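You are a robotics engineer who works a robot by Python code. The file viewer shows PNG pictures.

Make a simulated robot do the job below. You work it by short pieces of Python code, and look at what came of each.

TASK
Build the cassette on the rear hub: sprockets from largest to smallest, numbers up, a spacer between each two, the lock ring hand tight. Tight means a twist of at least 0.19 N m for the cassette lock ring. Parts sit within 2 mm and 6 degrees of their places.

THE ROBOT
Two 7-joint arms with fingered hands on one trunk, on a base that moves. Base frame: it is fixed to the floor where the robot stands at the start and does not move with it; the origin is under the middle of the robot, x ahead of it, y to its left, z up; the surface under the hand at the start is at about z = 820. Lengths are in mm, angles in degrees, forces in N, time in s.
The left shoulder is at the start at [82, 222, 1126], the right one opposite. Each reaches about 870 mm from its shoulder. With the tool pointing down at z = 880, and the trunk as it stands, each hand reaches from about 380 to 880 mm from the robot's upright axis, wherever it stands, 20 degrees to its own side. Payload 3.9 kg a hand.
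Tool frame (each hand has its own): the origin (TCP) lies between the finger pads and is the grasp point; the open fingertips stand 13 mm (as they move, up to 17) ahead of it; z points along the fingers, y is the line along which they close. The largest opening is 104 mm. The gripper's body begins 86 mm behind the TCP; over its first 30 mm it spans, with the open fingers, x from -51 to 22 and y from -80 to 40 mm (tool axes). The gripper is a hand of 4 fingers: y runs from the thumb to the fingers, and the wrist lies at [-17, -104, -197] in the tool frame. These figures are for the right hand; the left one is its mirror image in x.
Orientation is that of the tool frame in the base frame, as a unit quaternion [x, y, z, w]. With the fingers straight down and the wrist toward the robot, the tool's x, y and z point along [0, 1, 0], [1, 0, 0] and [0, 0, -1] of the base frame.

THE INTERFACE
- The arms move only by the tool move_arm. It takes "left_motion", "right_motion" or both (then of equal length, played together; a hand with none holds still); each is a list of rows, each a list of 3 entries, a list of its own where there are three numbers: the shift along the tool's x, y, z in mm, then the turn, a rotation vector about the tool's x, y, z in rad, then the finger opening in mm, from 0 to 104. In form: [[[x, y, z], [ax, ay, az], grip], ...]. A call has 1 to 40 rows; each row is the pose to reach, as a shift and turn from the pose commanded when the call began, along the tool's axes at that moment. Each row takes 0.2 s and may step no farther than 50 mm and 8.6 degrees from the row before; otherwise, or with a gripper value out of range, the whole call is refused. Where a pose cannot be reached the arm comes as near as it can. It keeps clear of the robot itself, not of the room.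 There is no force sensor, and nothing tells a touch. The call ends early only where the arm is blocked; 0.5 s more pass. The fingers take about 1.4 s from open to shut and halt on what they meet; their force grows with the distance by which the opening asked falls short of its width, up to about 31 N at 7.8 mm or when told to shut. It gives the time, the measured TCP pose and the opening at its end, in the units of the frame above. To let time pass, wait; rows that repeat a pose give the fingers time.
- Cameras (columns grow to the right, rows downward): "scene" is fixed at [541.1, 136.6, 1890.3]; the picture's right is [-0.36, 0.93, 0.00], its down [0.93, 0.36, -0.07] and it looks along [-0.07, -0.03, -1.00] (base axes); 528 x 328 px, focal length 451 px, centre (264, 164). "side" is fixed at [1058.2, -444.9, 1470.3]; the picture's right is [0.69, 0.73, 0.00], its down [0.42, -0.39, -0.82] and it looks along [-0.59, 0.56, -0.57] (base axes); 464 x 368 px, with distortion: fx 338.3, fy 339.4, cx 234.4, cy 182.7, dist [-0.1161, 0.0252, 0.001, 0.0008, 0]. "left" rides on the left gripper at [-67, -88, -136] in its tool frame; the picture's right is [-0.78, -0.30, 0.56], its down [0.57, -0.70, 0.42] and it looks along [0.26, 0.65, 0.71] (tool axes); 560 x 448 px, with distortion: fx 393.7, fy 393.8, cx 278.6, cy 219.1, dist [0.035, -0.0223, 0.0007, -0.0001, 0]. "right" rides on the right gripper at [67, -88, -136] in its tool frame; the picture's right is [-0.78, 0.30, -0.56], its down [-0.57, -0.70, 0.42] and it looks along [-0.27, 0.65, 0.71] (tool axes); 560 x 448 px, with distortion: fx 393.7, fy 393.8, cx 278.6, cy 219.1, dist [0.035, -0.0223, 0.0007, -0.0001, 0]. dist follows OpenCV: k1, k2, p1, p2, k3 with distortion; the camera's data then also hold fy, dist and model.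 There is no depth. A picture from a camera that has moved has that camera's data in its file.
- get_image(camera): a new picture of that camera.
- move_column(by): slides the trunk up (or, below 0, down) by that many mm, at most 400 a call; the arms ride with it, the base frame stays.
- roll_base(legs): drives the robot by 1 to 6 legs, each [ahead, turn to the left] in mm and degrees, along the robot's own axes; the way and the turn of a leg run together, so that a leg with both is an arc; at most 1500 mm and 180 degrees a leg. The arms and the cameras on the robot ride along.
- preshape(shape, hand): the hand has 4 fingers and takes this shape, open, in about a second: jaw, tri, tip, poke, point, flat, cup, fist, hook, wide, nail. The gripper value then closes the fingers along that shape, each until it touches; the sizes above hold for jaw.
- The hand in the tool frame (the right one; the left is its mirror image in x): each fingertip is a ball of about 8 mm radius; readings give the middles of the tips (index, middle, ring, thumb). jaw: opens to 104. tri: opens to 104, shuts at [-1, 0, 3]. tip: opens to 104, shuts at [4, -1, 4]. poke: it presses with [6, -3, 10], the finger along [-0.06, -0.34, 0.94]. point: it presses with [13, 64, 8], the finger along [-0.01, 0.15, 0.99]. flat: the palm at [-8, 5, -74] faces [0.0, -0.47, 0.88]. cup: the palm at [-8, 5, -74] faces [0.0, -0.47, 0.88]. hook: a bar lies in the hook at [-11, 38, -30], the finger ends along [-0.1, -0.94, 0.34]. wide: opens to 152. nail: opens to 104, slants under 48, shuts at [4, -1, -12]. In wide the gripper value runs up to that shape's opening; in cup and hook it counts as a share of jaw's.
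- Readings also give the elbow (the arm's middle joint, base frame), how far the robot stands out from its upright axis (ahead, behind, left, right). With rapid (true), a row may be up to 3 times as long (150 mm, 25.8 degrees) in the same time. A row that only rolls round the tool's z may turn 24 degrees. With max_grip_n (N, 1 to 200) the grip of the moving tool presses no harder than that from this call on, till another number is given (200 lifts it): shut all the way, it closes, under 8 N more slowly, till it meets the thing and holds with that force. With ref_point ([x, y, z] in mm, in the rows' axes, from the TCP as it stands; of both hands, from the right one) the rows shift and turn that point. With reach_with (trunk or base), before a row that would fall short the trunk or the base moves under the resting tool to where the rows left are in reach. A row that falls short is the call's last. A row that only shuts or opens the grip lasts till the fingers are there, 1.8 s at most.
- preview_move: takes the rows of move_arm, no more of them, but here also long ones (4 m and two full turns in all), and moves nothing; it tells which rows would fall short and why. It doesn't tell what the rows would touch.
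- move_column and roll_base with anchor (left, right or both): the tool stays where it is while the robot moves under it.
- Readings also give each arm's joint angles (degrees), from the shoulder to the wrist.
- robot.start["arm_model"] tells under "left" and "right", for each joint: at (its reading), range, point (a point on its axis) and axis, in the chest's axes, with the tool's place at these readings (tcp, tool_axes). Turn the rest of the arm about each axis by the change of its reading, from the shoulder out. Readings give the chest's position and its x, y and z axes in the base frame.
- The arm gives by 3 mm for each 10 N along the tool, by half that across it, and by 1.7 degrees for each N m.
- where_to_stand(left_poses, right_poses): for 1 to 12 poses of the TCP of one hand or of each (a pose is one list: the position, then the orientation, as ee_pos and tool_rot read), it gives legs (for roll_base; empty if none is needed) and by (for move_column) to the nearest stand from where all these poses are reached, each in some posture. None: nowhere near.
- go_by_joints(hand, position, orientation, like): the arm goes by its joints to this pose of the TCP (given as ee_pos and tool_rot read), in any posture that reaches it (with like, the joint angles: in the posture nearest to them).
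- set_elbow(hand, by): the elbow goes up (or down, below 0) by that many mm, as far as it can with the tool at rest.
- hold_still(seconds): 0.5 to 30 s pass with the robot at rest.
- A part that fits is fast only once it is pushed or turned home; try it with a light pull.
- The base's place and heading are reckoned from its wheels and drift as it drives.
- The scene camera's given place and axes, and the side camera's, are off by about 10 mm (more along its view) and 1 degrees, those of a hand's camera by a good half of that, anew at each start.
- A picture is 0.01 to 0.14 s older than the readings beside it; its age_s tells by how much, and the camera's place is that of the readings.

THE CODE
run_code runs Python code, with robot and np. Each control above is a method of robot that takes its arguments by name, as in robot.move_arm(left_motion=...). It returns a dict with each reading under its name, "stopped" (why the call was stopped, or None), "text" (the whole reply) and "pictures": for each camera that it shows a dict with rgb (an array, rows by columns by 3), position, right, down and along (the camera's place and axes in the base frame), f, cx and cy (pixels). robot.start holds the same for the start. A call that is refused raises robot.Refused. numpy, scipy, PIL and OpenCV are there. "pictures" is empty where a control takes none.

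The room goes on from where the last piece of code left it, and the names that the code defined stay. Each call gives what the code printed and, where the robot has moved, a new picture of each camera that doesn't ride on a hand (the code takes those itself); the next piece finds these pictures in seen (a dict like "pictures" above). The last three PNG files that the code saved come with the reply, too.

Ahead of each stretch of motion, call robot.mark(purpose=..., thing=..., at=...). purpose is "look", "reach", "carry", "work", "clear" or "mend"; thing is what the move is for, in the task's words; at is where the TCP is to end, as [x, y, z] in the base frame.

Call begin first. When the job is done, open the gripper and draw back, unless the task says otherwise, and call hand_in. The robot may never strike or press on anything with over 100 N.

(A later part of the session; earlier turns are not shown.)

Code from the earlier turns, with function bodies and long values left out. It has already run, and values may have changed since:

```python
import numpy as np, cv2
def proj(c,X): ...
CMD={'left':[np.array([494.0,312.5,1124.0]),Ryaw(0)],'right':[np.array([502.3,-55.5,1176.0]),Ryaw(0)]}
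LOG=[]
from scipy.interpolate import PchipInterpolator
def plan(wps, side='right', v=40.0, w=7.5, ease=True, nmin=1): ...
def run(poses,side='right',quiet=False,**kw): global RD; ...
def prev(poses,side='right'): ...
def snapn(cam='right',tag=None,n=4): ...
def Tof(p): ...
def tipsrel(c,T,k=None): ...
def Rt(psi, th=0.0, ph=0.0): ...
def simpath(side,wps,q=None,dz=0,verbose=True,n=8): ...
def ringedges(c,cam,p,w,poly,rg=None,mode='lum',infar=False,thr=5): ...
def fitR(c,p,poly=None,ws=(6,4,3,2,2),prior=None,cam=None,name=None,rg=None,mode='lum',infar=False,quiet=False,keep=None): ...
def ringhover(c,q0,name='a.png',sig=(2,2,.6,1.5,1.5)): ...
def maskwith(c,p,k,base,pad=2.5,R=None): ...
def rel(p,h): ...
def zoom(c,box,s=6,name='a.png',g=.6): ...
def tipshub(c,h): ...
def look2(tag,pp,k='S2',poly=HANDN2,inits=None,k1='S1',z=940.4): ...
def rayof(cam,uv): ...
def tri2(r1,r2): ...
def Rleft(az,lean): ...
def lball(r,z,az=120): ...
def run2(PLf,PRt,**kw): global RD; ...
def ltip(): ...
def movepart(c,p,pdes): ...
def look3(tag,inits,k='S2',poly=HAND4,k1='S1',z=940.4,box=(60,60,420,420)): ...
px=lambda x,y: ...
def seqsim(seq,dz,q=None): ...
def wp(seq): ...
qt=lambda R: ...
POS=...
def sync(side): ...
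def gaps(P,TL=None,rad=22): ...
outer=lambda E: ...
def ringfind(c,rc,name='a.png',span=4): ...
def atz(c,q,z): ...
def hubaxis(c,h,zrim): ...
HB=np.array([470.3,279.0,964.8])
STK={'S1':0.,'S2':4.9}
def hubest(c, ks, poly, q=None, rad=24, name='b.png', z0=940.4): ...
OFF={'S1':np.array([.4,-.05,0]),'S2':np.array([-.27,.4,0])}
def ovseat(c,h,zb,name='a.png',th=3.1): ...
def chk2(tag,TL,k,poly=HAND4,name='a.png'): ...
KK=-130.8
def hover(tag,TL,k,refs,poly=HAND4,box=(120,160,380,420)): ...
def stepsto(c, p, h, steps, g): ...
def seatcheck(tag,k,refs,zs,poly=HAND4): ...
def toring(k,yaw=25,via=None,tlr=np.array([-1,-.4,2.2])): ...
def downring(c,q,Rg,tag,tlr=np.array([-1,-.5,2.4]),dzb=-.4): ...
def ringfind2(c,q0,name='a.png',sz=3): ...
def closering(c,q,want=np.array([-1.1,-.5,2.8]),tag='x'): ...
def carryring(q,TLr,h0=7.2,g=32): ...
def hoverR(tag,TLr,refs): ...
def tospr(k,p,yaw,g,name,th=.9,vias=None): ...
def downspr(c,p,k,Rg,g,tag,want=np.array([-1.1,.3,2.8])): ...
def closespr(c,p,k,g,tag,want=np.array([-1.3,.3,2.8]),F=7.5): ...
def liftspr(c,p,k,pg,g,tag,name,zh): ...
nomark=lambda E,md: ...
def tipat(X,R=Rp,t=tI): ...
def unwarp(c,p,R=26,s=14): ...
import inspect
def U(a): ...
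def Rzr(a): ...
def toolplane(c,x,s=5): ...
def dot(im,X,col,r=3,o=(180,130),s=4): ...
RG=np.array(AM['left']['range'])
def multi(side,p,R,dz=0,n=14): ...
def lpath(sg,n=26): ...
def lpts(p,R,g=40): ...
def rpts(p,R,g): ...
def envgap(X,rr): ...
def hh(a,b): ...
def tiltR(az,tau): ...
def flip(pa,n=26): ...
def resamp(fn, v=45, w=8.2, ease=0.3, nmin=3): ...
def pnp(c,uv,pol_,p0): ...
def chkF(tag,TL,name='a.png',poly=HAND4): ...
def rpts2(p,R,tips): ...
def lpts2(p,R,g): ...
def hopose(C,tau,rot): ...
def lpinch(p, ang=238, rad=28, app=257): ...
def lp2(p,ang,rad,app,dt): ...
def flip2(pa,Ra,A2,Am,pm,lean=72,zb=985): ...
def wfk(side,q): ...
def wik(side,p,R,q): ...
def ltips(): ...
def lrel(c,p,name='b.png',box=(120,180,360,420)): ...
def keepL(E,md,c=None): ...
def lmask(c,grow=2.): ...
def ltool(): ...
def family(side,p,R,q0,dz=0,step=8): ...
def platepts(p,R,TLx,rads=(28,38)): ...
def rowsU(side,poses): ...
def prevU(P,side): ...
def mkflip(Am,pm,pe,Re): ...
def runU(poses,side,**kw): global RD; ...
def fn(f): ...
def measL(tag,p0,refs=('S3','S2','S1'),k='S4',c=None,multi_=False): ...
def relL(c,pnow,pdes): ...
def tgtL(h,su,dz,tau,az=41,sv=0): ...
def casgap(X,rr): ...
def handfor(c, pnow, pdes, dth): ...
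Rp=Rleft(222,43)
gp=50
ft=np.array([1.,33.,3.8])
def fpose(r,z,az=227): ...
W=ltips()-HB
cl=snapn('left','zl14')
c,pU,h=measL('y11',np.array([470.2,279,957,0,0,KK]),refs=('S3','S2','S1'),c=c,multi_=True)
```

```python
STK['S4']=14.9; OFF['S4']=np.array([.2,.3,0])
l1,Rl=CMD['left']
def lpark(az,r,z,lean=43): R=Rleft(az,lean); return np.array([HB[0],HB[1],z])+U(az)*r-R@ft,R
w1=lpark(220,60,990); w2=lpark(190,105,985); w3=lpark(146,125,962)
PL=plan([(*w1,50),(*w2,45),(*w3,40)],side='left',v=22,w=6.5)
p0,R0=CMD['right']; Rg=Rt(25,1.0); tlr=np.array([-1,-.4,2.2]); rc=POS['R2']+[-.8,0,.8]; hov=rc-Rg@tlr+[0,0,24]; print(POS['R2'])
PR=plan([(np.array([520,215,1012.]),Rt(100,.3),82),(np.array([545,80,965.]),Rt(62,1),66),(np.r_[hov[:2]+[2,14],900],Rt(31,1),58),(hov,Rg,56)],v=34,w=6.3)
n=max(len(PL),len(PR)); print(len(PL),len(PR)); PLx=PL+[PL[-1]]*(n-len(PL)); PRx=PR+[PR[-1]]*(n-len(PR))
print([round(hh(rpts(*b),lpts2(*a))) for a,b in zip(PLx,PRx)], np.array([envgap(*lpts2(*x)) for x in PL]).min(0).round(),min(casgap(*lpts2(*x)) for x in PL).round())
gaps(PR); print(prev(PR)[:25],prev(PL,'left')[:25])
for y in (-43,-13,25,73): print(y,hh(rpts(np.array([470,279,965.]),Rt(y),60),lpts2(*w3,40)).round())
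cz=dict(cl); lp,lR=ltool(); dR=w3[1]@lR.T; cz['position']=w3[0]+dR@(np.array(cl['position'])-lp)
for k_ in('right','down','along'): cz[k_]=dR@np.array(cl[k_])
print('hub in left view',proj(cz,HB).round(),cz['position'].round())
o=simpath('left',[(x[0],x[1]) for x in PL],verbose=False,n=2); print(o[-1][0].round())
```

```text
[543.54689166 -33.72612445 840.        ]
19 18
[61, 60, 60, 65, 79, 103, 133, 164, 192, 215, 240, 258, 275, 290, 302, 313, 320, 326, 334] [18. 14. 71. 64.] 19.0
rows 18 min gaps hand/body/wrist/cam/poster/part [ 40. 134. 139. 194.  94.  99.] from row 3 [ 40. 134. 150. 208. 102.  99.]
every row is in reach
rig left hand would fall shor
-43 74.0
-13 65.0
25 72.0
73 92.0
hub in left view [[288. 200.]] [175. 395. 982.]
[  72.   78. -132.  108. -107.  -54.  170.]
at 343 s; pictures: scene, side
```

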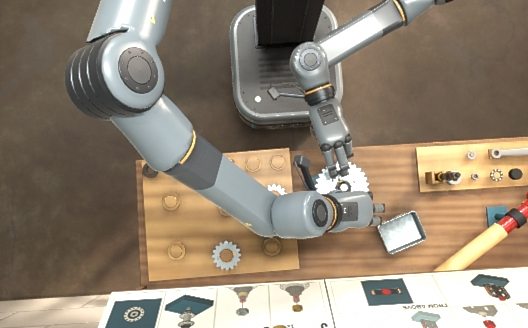

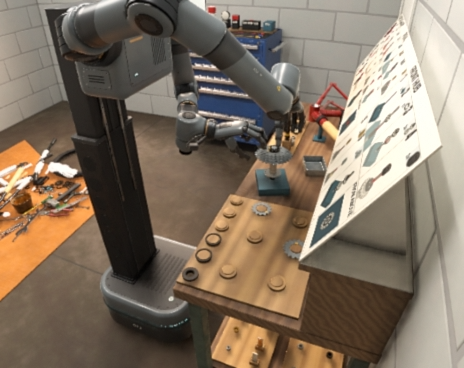

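```python
print(prev(PL,'left')[:250])
# sample right-hand carry paths
car=[]
for st,y0,y1 in (([543,-34,865],25,25),([570,-88,865],25,25),([546,150,865],100,-33),([720,98,865],-30,73)):
    S=PchipInterpolator([0,.3,.55,.85,1],np.array([st,np.array(st)*.7+np.array([470,279,0])*.3+[10,-10,330],np.r_[(np.array(st[:2])+[470,279])/2,975],[474,235,988],[470,279,965]]))
    car+=[(S(f),Rt(y0+(y1-y0)*min(1,f/.7)),50) for f in np.linspace(0,1,15)]
for az,r,z,lean in ((222,100,955,43),(210,100,955,43),(195,100,955,35),(180,105,950,30),(170,110,950,30),(160,115,950,25),(150,120,950,20)):
    w=lpark(az,r,z,lean); PL=plan([(*lpark(221,62,985),50),(*lpark((az+222)/2,r-5,(z+985)/2,(lean+43)/2),45),(*w,40)],side='left',v=22,w=6.5)
    o=simpath('left',[(x[0],x[1]) for x in PL],verbose=False,n=2); b=lpts2(*w,40)
    print(az,r,z,lean,prev(PL,'left')[:75].split('\n')[0],o[-1][0].round(),'gap',[round(min(hh(rpts(*x),b) for x in car[15*i:15*i+15])) for i in range(4)])
```

```text
left hand would fall short: row 16, 17, 18, 19 (row 16: joint 7 at its end (1 is at the shoulder); short by 11.0 mm and 4.0 degrees; another posture of the arm reaches the last pose; with reach_with the robot looks for a place from which the rows are
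222 100 955 43 every row is in reach [ -6.  19. -70. 104. -80. -84.  96.] gap [40, 41, 41, 53]
210 100 955 43 every row is in reach [ -6.  34. -70. 113. -77. -73.  99.] gap [50, 50, 61, 53]
195 100 955 35 every row is in reach [ -7.  53. -65. 126. -65. -55.  98.] gap [49, 49, 53, 50]
180 105 950 30 every row is in reach [ -5.  72. -59. 129. -60. -35. 106.] gap [44, 44, 47, 68]
170 110 950 30 every row is in reach [ -2.  81. -52. 124. -80. -19. 133.] gap [45, 45, 49, 85]
160 115 950 25 every row is in reach [  59.   91. -108.  120. -101.  -21.  170.] gap [41, 41, 45, 91]
150 120 950 20 every row is in reach [-12.  68. -22. 113. -67.  28. 109.] gap [43, 43, 43, 89]
at 343 s; pictures: scene, side
```

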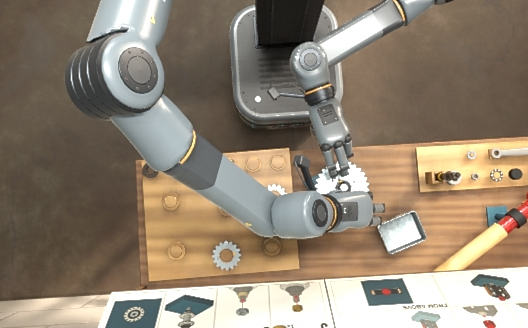

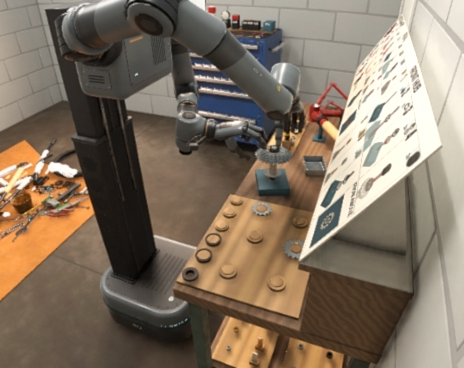

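```python
w=lpark(209,104,952,43); PL=plan([(*lpark(221,62,979),50),(*w,50)],side='left',v=14,w=5)
t=prev(PL,'left'); print(t[:25],min(casgap(*lpts2(*x)) for x in PL).round()); assert t.startswith('every')
robot.mark(purpose='reach',thing='spacer',at=list((hov-[0,0,24]).round()))
run2(PL,PR)
c=snapn('right','r4a',4); q=ringfind(c,rc,span=6); zoom(c,(120,160,400,448),3,'b.png')
cl=snapn('left','zl15'); zoom(cl,(0,0,560,448),2,'c.png',.7)
```

```text
every row is in reach
lef 16.0
t 347.4 stop None pos [356.0, 214.2, 935.0] d [-0.4 -0.5  2.7] yaw 29.1 drot [ 0.13 -0.01  0.19] grip 49.4
   tips [[-10.3, 32.9, 4.3], [10.9, 32.4, 4.6], [30.4, -6.6, -53.7], [-0.5, -33.7, 3.4]] q [-6.6, 35.6, -70.3, 113.4, -77.8, -72.6, 99.8] elbow [-85.4, 359.6, 1048.0] chest [37.9, 7.7, 1299.8]
t 347.4 stop None pos [543.5, -32.4, 867.8] d [0.8 0.3 0.8] yaw 24.9 drot [ 0.13  0.28 -0.09] grip 57.3
   tips [[10.8, 35.1, 4.2], [-10.9, 35.7, 4.6], [-33.4, 35.7, 0.6], [-0.5, -37.4, 2.3]] q [63.3, 82.5, -121.5, 123.3, -11.1, -43.3, 120.9] elbow [437.1, -336.9, 1309.5] chest [37.9, 7.7, 1299.8]
Traceback (most recent call last):
  File "code373", line 5, in <module>
    c=snapn('right','r4a',4); q=ringfind(c,rc,span=6); zoom(c,(120,160,400,448),3,'b.png')
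                                ~~~~~~~~^^^^^^^^^^^^^
  File "code271", line 13, in ringfind
    return fitR(c,best[1],name=name,ws=(2,2),prior=(np.r_[rc,0,0],np.array([9,9,.5,.1,.1])),keep=outer)
                  ~~~~^^^
TypeError: 'NoneType' object is not subscriptable
at 347 s; pictures: scene, side
```

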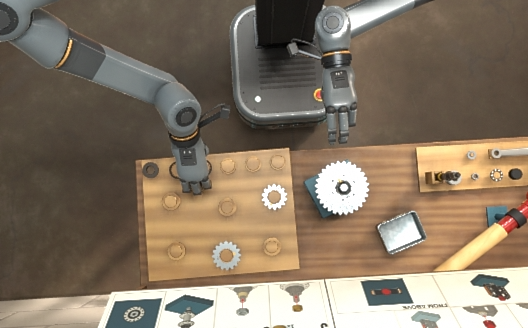

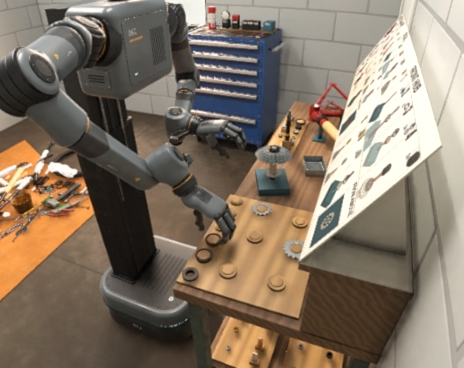

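```python
zoom(c,(120,160,400,448),3,'b.png')
cl=snapn('left','zl15'); zoom(cl,(0,0,560,448),2,'c.png',.7)
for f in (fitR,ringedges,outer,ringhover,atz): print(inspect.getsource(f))
import traceback
try: fitR(c,np.r_[rc,0,0],quiet=True,ws=(5,3,2),prior=(np.r_[rc,0,0],np.array([9,9,.5,.1,.1])),keep=outer)
except Exception: print(traceback.format_exc())
```

```text
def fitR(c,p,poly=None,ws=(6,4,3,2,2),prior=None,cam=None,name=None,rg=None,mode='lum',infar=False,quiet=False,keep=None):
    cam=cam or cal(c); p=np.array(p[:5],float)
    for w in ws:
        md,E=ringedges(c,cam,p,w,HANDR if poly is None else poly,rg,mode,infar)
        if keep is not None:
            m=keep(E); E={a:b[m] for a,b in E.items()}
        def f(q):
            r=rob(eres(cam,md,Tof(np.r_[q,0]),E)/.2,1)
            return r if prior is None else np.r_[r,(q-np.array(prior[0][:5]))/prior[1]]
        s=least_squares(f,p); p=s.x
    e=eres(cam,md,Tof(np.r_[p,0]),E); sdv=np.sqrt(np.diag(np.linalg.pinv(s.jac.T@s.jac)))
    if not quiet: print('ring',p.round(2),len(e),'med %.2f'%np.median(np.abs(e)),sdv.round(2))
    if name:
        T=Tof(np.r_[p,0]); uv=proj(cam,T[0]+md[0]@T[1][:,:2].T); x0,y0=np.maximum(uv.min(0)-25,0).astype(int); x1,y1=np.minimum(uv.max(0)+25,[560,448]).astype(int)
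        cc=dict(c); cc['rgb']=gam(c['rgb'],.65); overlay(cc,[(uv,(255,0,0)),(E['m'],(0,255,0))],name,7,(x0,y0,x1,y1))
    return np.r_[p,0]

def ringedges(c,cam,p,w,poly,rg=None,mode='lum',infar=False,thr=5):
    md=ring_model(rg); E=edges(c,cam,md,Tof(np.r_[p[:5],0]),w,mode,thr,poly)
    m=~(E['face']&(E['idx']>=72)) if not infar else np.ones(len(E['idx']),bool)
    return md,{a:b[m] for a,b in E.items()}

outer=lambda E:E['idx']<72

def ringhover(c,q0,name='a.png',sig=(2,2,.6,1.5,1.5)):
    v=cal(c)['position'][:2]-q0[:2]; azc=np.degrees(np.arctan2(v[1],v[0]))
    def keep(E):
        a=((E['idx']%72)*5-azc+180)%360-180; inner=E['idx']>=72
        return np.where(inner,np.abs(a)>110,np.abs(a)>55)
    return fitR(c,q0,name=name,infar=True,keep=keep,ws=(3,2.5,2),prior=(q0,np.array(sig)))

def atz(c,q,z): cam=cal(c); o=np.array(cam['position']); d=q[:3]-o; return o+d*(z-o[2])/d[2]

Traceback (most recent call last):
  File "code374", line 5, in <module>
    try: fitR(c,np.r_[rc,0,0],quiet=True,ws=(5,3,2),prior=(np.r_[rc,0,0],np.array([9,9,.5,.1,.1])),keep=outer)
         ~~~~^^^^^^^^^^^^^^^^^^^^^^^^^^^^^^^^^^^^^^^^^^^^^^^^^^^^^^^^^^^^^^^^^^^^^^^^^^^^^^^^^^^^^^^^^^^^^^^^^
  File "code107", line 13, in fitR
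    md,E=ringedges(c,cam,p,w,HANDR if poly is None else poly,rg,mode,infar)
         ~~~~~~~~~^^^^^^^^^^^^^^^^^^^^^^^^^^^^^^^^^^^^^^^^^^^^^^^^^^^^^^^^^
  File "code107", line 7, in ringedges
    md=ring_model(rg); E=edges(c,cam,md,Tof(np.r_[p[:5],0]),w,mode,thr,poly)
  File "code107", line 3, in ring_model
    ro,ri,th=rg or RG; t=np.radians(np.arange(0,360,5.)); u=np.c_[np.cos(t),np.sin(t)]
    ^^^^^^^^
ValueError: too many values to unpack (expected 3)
at 347 s; pictures: b.png, c.png
```

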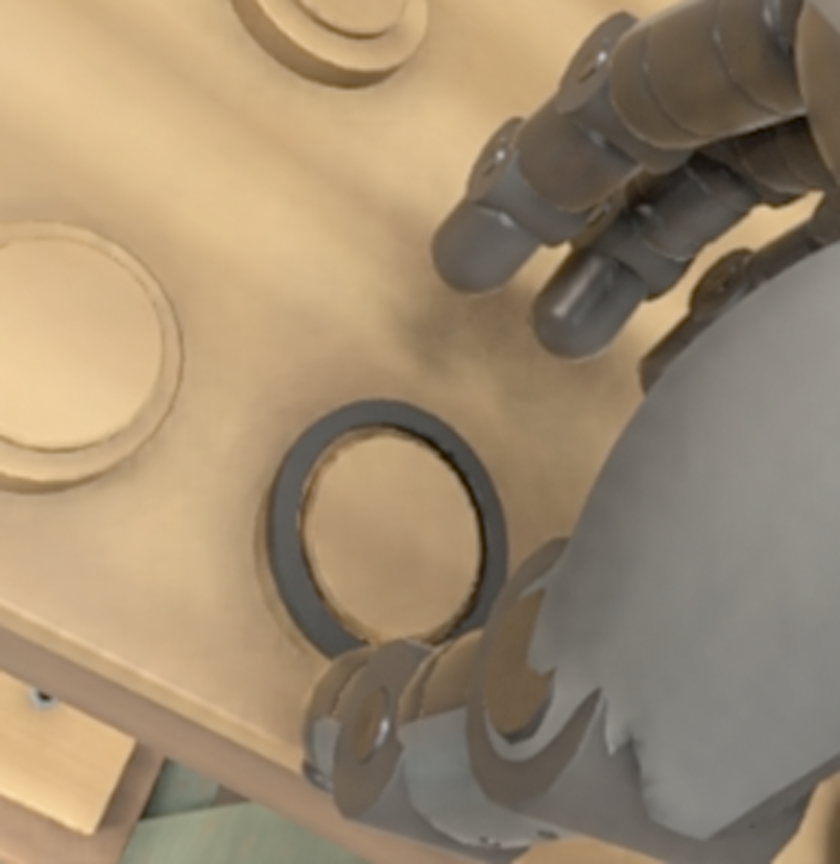

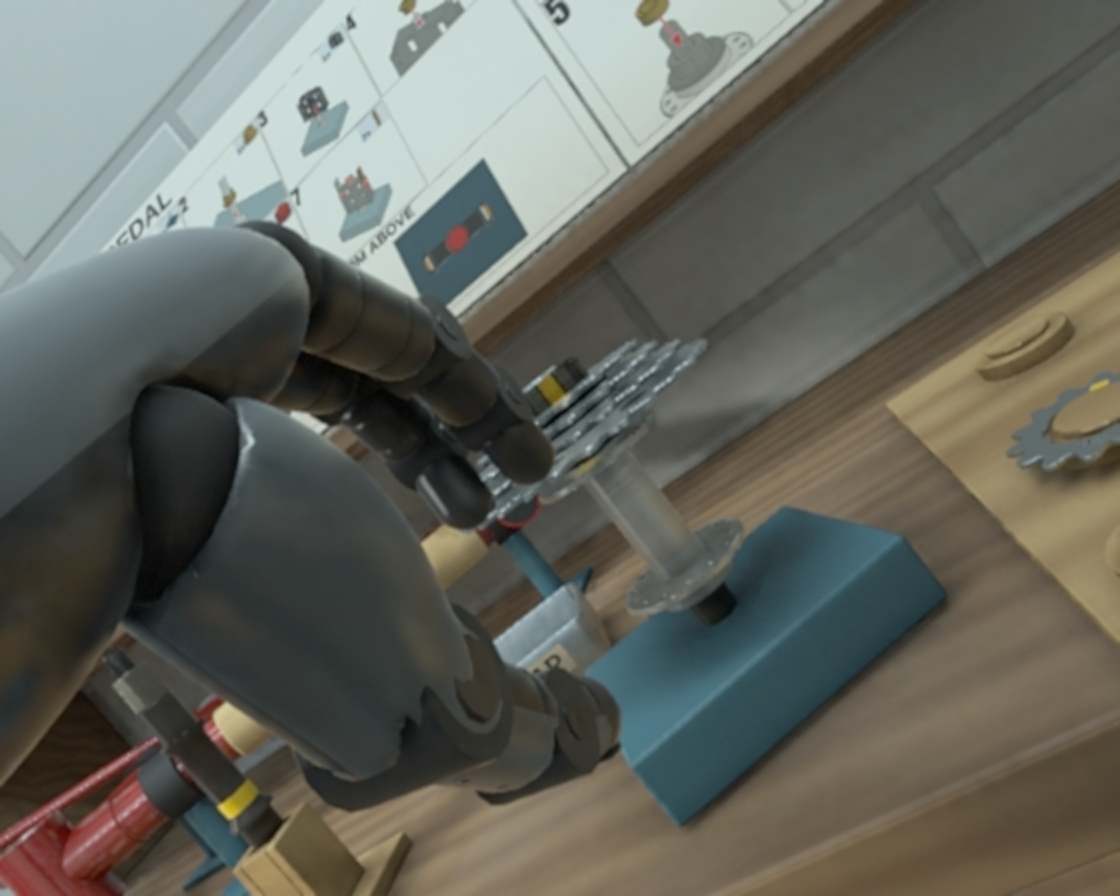

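```python
import linecache,re
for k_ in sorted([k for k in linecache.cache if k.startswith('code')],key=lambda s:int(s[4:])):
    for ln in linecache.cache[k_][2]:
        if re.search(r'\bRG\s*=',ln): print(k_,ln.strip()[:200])
# names that I have reused in this stretch and that older helpers may need
old=set()
for nm,f in list(globals().items()):
    if inspect.isfunction(f) and f.__code__.co_filename.startswith('code') and int(f.__code__.co_filename[4:])<312:
        def names(co):
            s=set(co.co_names)
            for k in co.co_consts:
                if hasattr(k,'co_names'): s|=names(k)
            return s
        old|=names(f.__code__)
new=set()
for k_ in linecache.cache:
    if k_.startswith('code') and int(k_[4:])>=312:
        try: new|={i.argval for i in __import__('dis').get_instructions(compile(''.join(linecache.cache[k_][2]),k_,'exec')) if i.opname in('STORE_NAME','STORE_GLOBAL')}
        except Exception as e: pass
print(sorted(old&new))
```

```text
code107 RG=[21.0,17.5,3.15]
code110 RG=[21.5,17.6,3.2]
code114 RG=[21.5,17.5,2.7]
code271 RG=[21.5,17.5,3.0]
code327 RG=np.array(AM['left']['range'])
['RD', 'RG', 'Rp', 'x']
at 347 s; pictures: none, as the robot has not moved
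```

```python
JR=RG.copy(); exec(inspect.getsource(multi).replace('RG[','JR[')); RG=[21.5,17.5,3.0]
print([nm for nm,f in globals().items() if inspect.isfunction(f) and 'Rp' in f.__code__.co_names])
q=ringfind(c,rc,span=6); tipsrel(c,Tof(q))
```

```text
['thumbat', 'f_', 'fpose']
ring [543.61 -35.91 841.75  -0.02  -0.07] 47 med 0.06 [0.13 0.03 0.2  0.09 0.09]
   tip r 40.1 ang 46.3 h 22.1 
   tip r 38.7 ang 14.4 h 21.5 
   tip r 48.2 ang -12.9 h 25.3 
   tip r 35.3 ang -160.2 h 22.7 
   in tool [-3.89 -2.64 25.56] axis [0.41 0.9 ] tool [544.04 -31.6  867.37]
at 347 s; pictures: a.png
```

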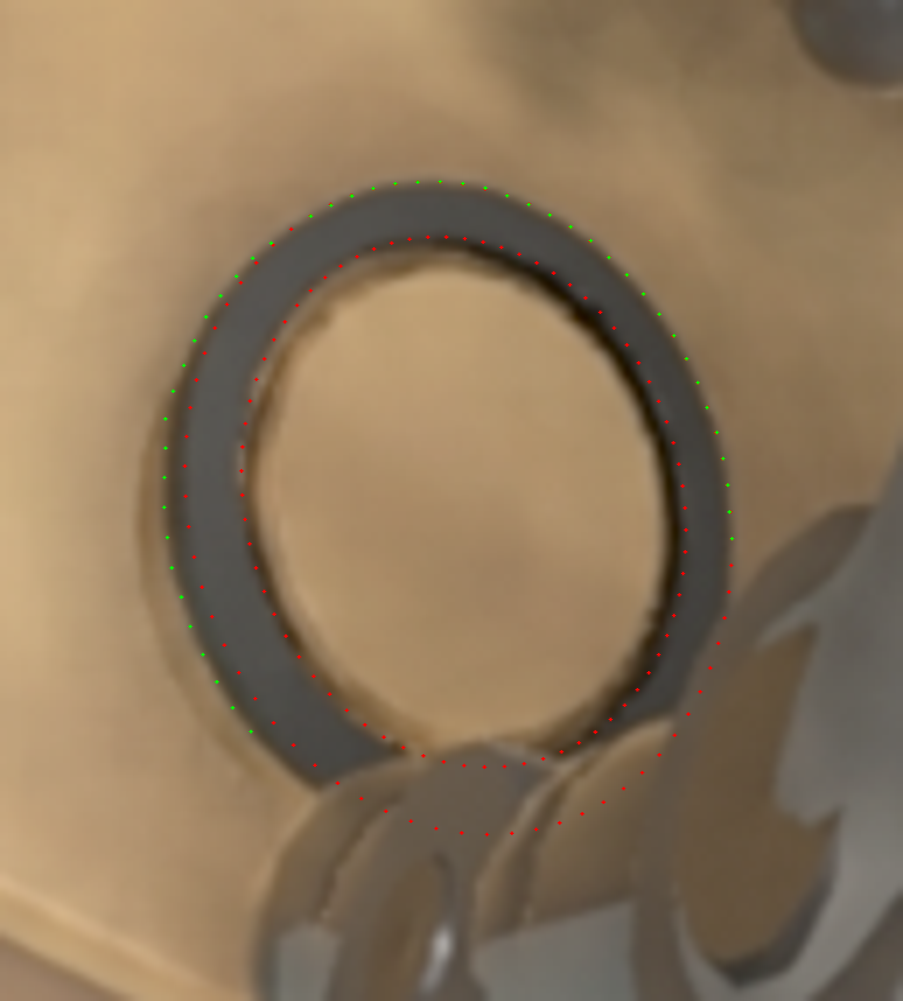

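```python
c2,q2=downring(c,q,Rg,'r4b',tlr=np.array([-1,-.5,2.7]))
```

```text
[542.5 -36.  843.7]
t 348.3 stop None pos [543.3, -35.1, 841.7] d [ 0.8  0.9 -2. ] yaw 25.2 drot [0.23 0.22 0.17] grip 52.2
   tips [[10.5, 33.5, 4.0], [-10.9, 34.7, 4.1], [-30.7, 34.1, 0.0], [-0.4, -34.3, 3.0]] q [59.7, 79.7, -120.3, 119.0, -14.2, -42.7, 123.7] elbow [442.1, -331.6, 1293.5] chest [37.8, 7.6, 1299.8]
ring [543.52 -37.16 840.49   0.01   0.  ] 32 med 0.07 [0.16 0.03 0.23 0.1  0.1 ]
   tip r 35.9 ang 43.0 h -1.9 
   tip r 36.9 ang 8.8 h -2.1 
   tip r 46.0 ang -15.9 h 1.8 
   tip r 33.6 ang -155.0 h -2.1 
   in tool [-0.48 -0.66  1.42] axis [0.31 0.95] tool [543.89 -36.45 841.92]
at 348 s; pictures: scene, side, a.png
```

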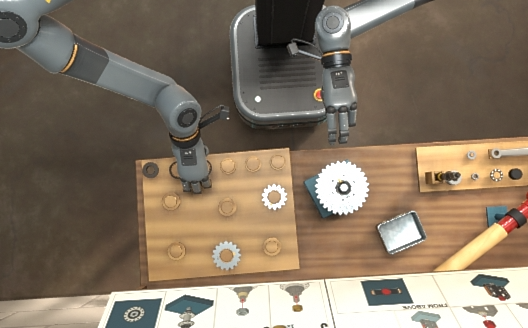

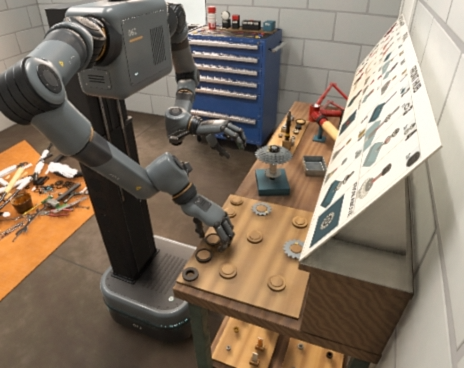

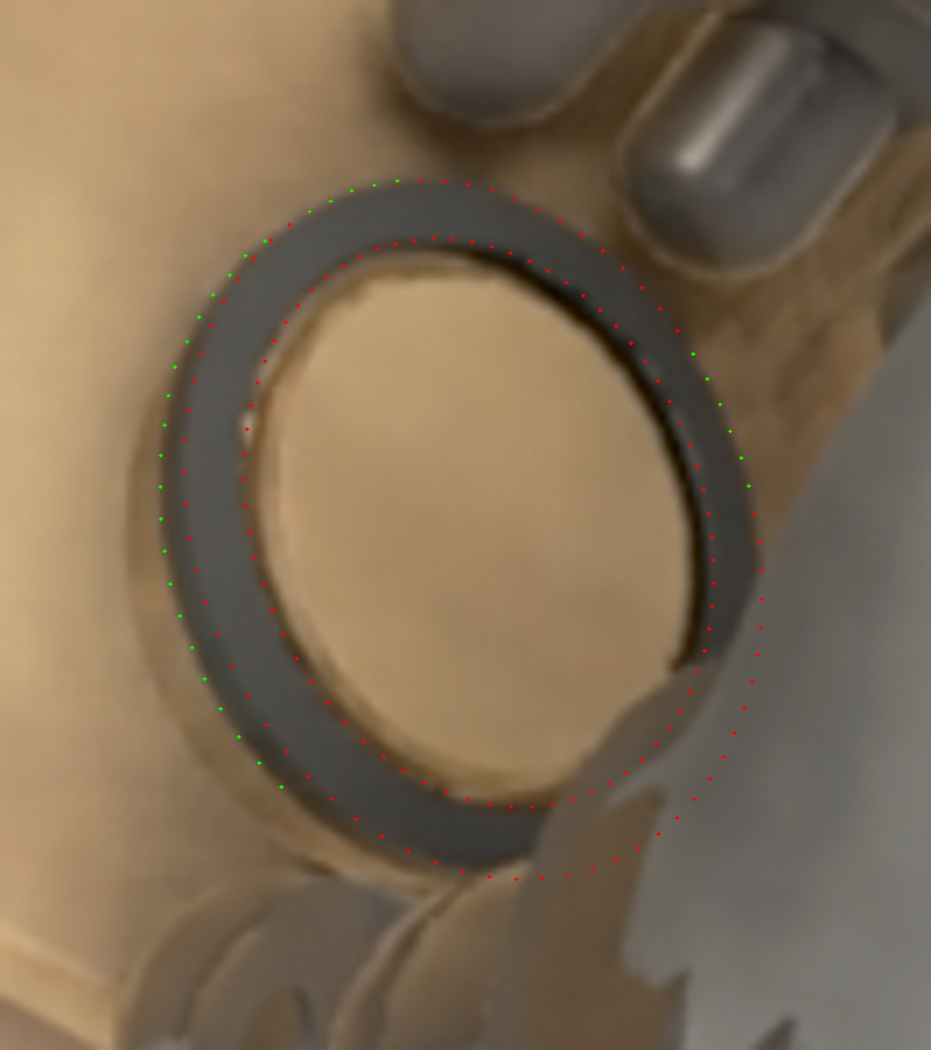

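```python
c3,q3,TLr=closering(c2,q2,want=np.array([-1.1,-.5,2.7]),tag='r4c')
```

```text
t 350.9 stop None pos [541.8, -33.8, 865.3] d [-0.2 -0.3 -1.7] yaw 25.1 drot [0.23 0.22 0.07] grip 36.6
   tips [[8.9, 26.4, 3.4], [-10.7, 27.2, 4.6], [-31.3, 21.1, -0.9], [0.7, -26.4, 3.0]] q [61.9, 82.8, -120.3, 123.3, -11.4, -43.3, 120.4] elbow [436.4, -339.6, 1310.6] chest [37.6, 7.7, 1299.8]
ring [543.09 -33.89 862.65  -0.57  -0.07] 75 med 0.10 [0.21 0.03 0.29 0.15 0.18]
   tip r 27.4 ang 46.9 h -0.1 
   tip r 27.9 ang 5.5 h -1.6 
   tip r 36.2 ang -31.1 h 3.5 
   tip r 27.4 ang -158.9 h -0.8 
   in tool [-1.26  0.94  2.69] axis [0.85 1.06] tool [541.67 -33.18 865.33]
at 351 s; pictures: scene, side, a.png
```

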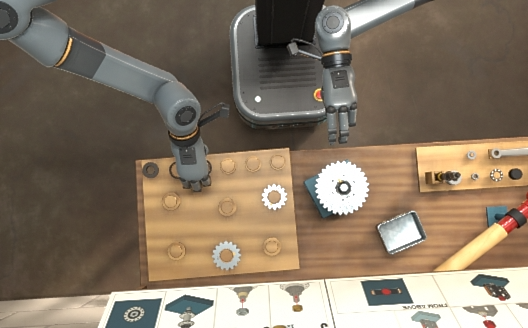

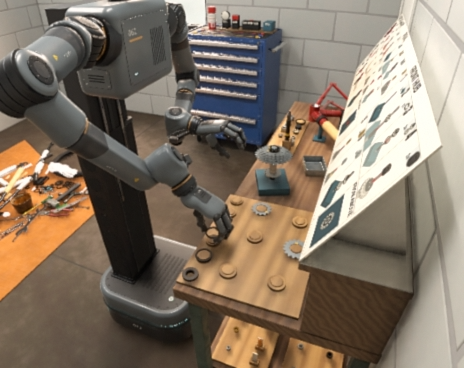

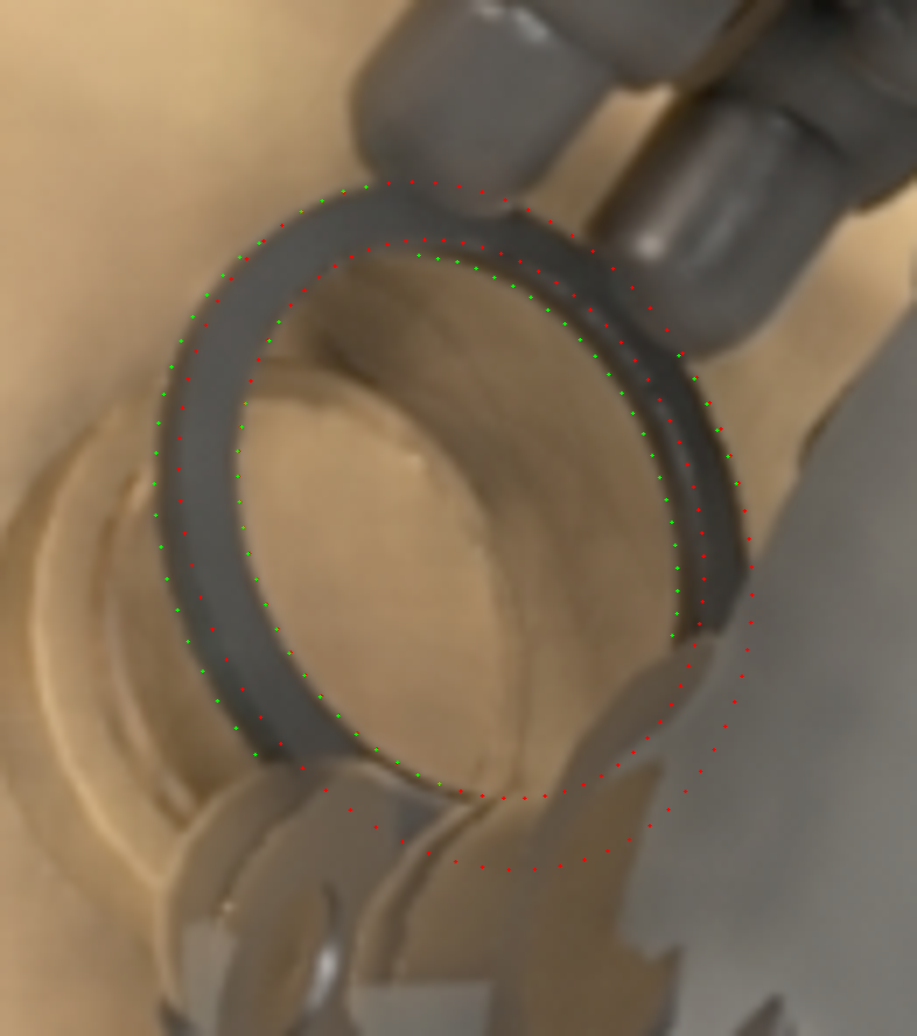

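```python
P=carryring(q3,TLr); lb=lpts2(*CMD['left'],50); g_=min(hh(rpts(*x),lb) for x in P); print('left gap',g_); assert g_>25
run(P)
c,q,h,e=hoverR('r4d',TLr,['S4','S3','S2'])
cl=snapn('left','zl16'); zoom(cl,(220,130,380,260),7,'b.png',.6)
```

```text
rows 20 min gaps hand/body/wrist/cam/poster/part [  4.  95.  89. 156. 127.   5.] from row 3 [  4.  95.  89. 156. 127.   5.]
every row is in reach 4
left gap 59.326547875772164
t 355.3 stop None pos [469.9, 279.2, 973.4] d [ 1.  -0.5 -1.3] yaw 25.1 drot [-0.23  0.24 -0.1 ] grip 36.5
   tips [[8.9, 26.4, 3.4], [-10.7, 27.2, 4.6], [-31.3, 21.1, -0.9], [0.7, -26.4, 3.0]] q [84.2, 35.1, -103.0, 114.3, 36.8, -73.1, 115.6] elbow [497.8, -84.9, 1302.1] chest [37.1, 9.7, 1298.3]
ring [470.7  279.28 969.73  -1.47  -0.2 ] 37 med 0.15 [0.49 0.04 0.53 0.47 0.61]
score 41 S4 [ 468.85  279.27  955.37    0.01    0.04 -131.02] 23 med 0.18 [0.22 0.06 0.28 0.15 0.14 0.16]
score 36 S3 [ 469.55  279.35  949.34    0.05   -0.1  -130.53] 15 med 0.06 [0.2  0.07 0.25 0.14 0.13 0.14]
score 42 S2 [ 469.79  278.97  944.67    0.09   -0.04 -131.11] 19 med 0.12 [0.18 0.08 0.2  0.14 0.13 0.14]
hub [[469.05, 279.57, 964.67], [469.75, 279.15, 963.64], [469.52, 279.37, 963.97]]
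offset fit [ 1.27 -0.09  5.64] by TL [ 0.88 -0.37  6.14] tilt [-0.   0.3]
at 355 s; pictures: scene, side, c.png, a.png, b.png
```

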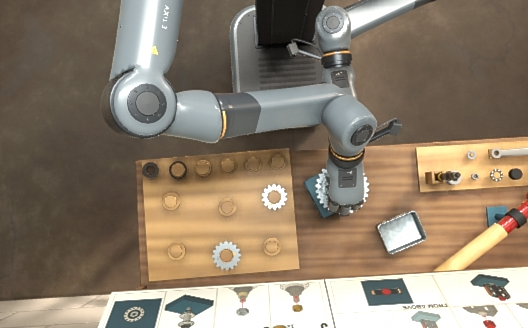

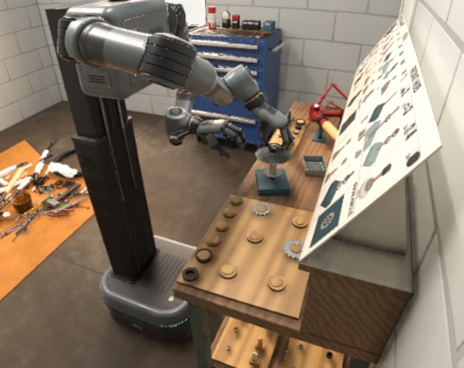

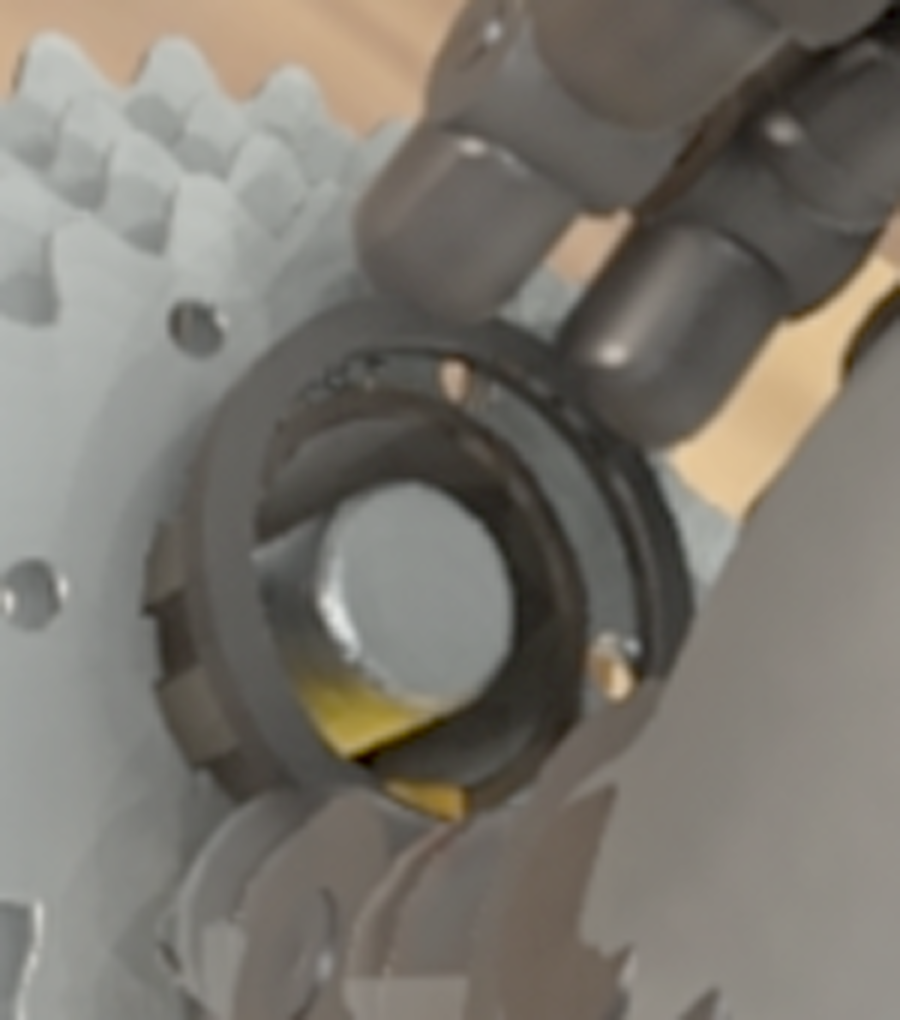

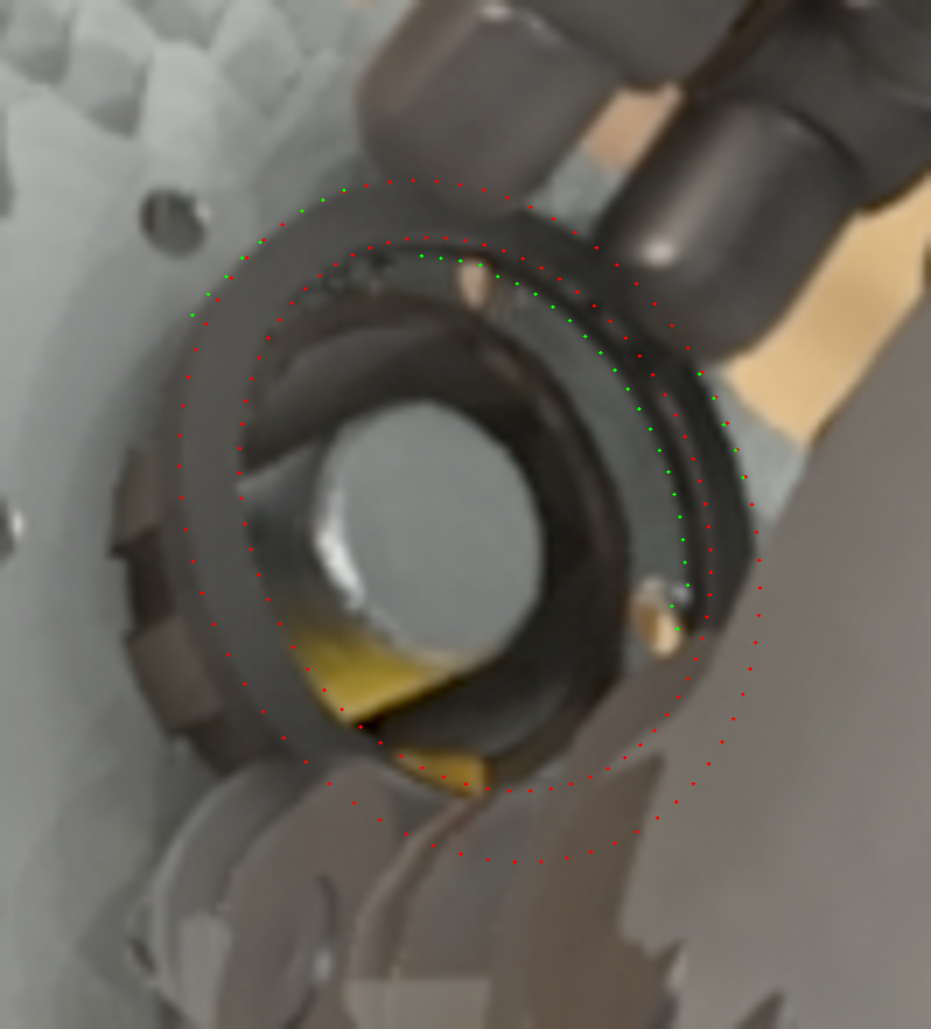

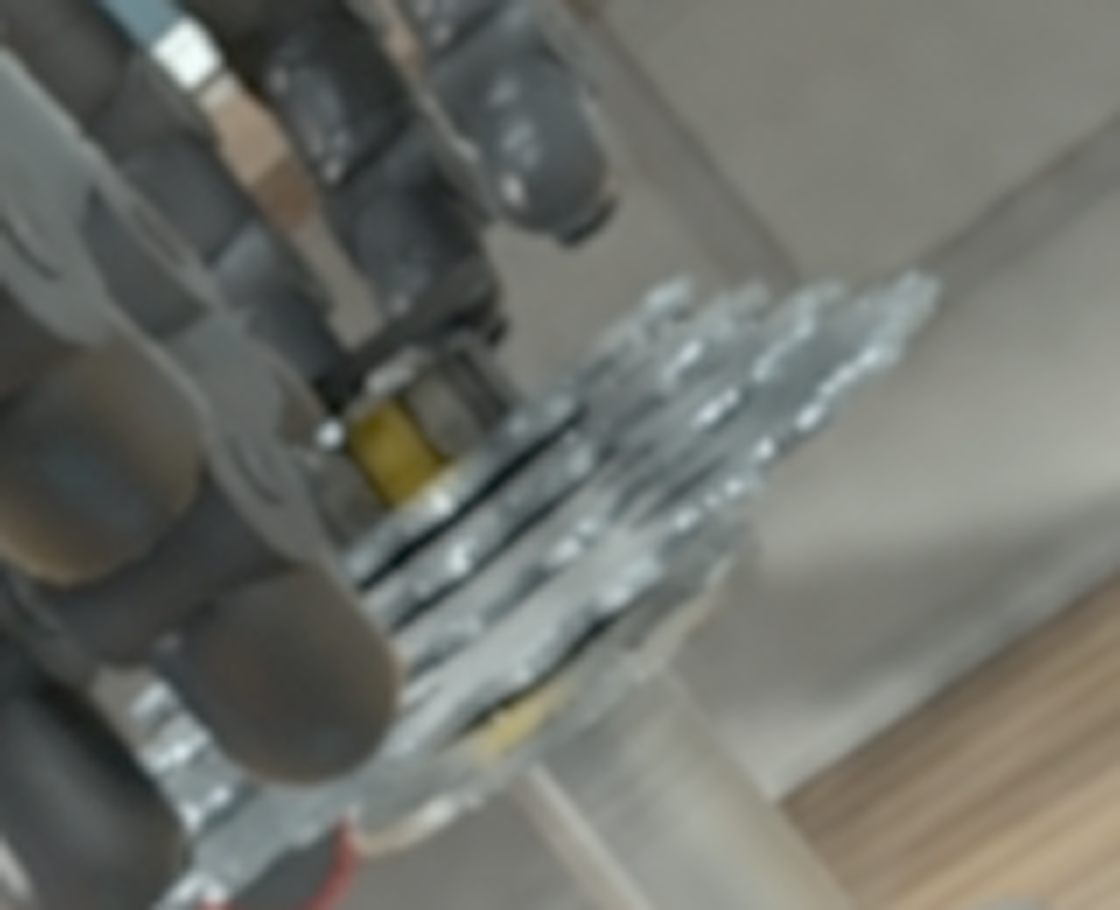

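```python
robot.mark(purpose='carry',thing='spacer',at=[469,279,967])
p0,R0=CMD['right']; d=np.array([-.75,.25,0])
run([(p0+d*.8+[0,0,-1],R0,32),(p0+d+[0,0,-2.4],R0,32),(p0+d+[0,0,-3.6],R0,32)])
c,q,h,e=hoverR('r4e',TLr,['S4','S3','S2'])
cl=snapn('left','zl17'); zoom(cl,(220,130,380,260),7,'b.png',.6)
```

```text
t 356.2 stop None pos [468.0, 279.6, 972.0] d [-0.1 -0.3  0.9] yaw 25.1 drot [-0.19  0.08 -0.11] grip 36.5
   tips [[8.9, 26.4, 3.4], [-10.7, 27.2, 4.6], [-31.3, 21.1, -0.9], [0.7, -26.4, 3.0]] q [83.9, 34.8, -103.2, 113.9, 36.4, -73.0, 115.8] elbow [496.5, -85.3, 1301.3] chest [36.8, 9.4, 1298.3]
ring [471.43 280.64 968.32  -1.4    0.5 ] 36 med 0.12 [0.49 0.04 0.51 0.44 0.59]
score 37 S4 [ 470.59  280.23  955.6     0.02    0.04 -131.08] 22 med 0.13 [0.24 0.06 0.31 0.15 0.14 0.16]
score 31 S3 [ 471.03  280.3   950.38    0.03   -0.07 -130.34] 16 med 0.13 [0.22 0.08 0.25 0.14 0.13 0.16]
score 41 S2 [ 471.43  279.89  945.25    0.1    -0.14 -131.14] 19 med 0.17 [0.18 0.08 0.21 0.14 0.13 0.13]
hub [[470.79, 280.53, 964.9], [471.23, 280.1, 964.68], [471.16, 280.29, 964.55]]
offset fit [0.37 0.33 3.6 ] by TL [0.36 0.04 3.37] tilt [0.  0.2]
at 356 s; pictures: scene, side, c.png, a.png, b.png
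```

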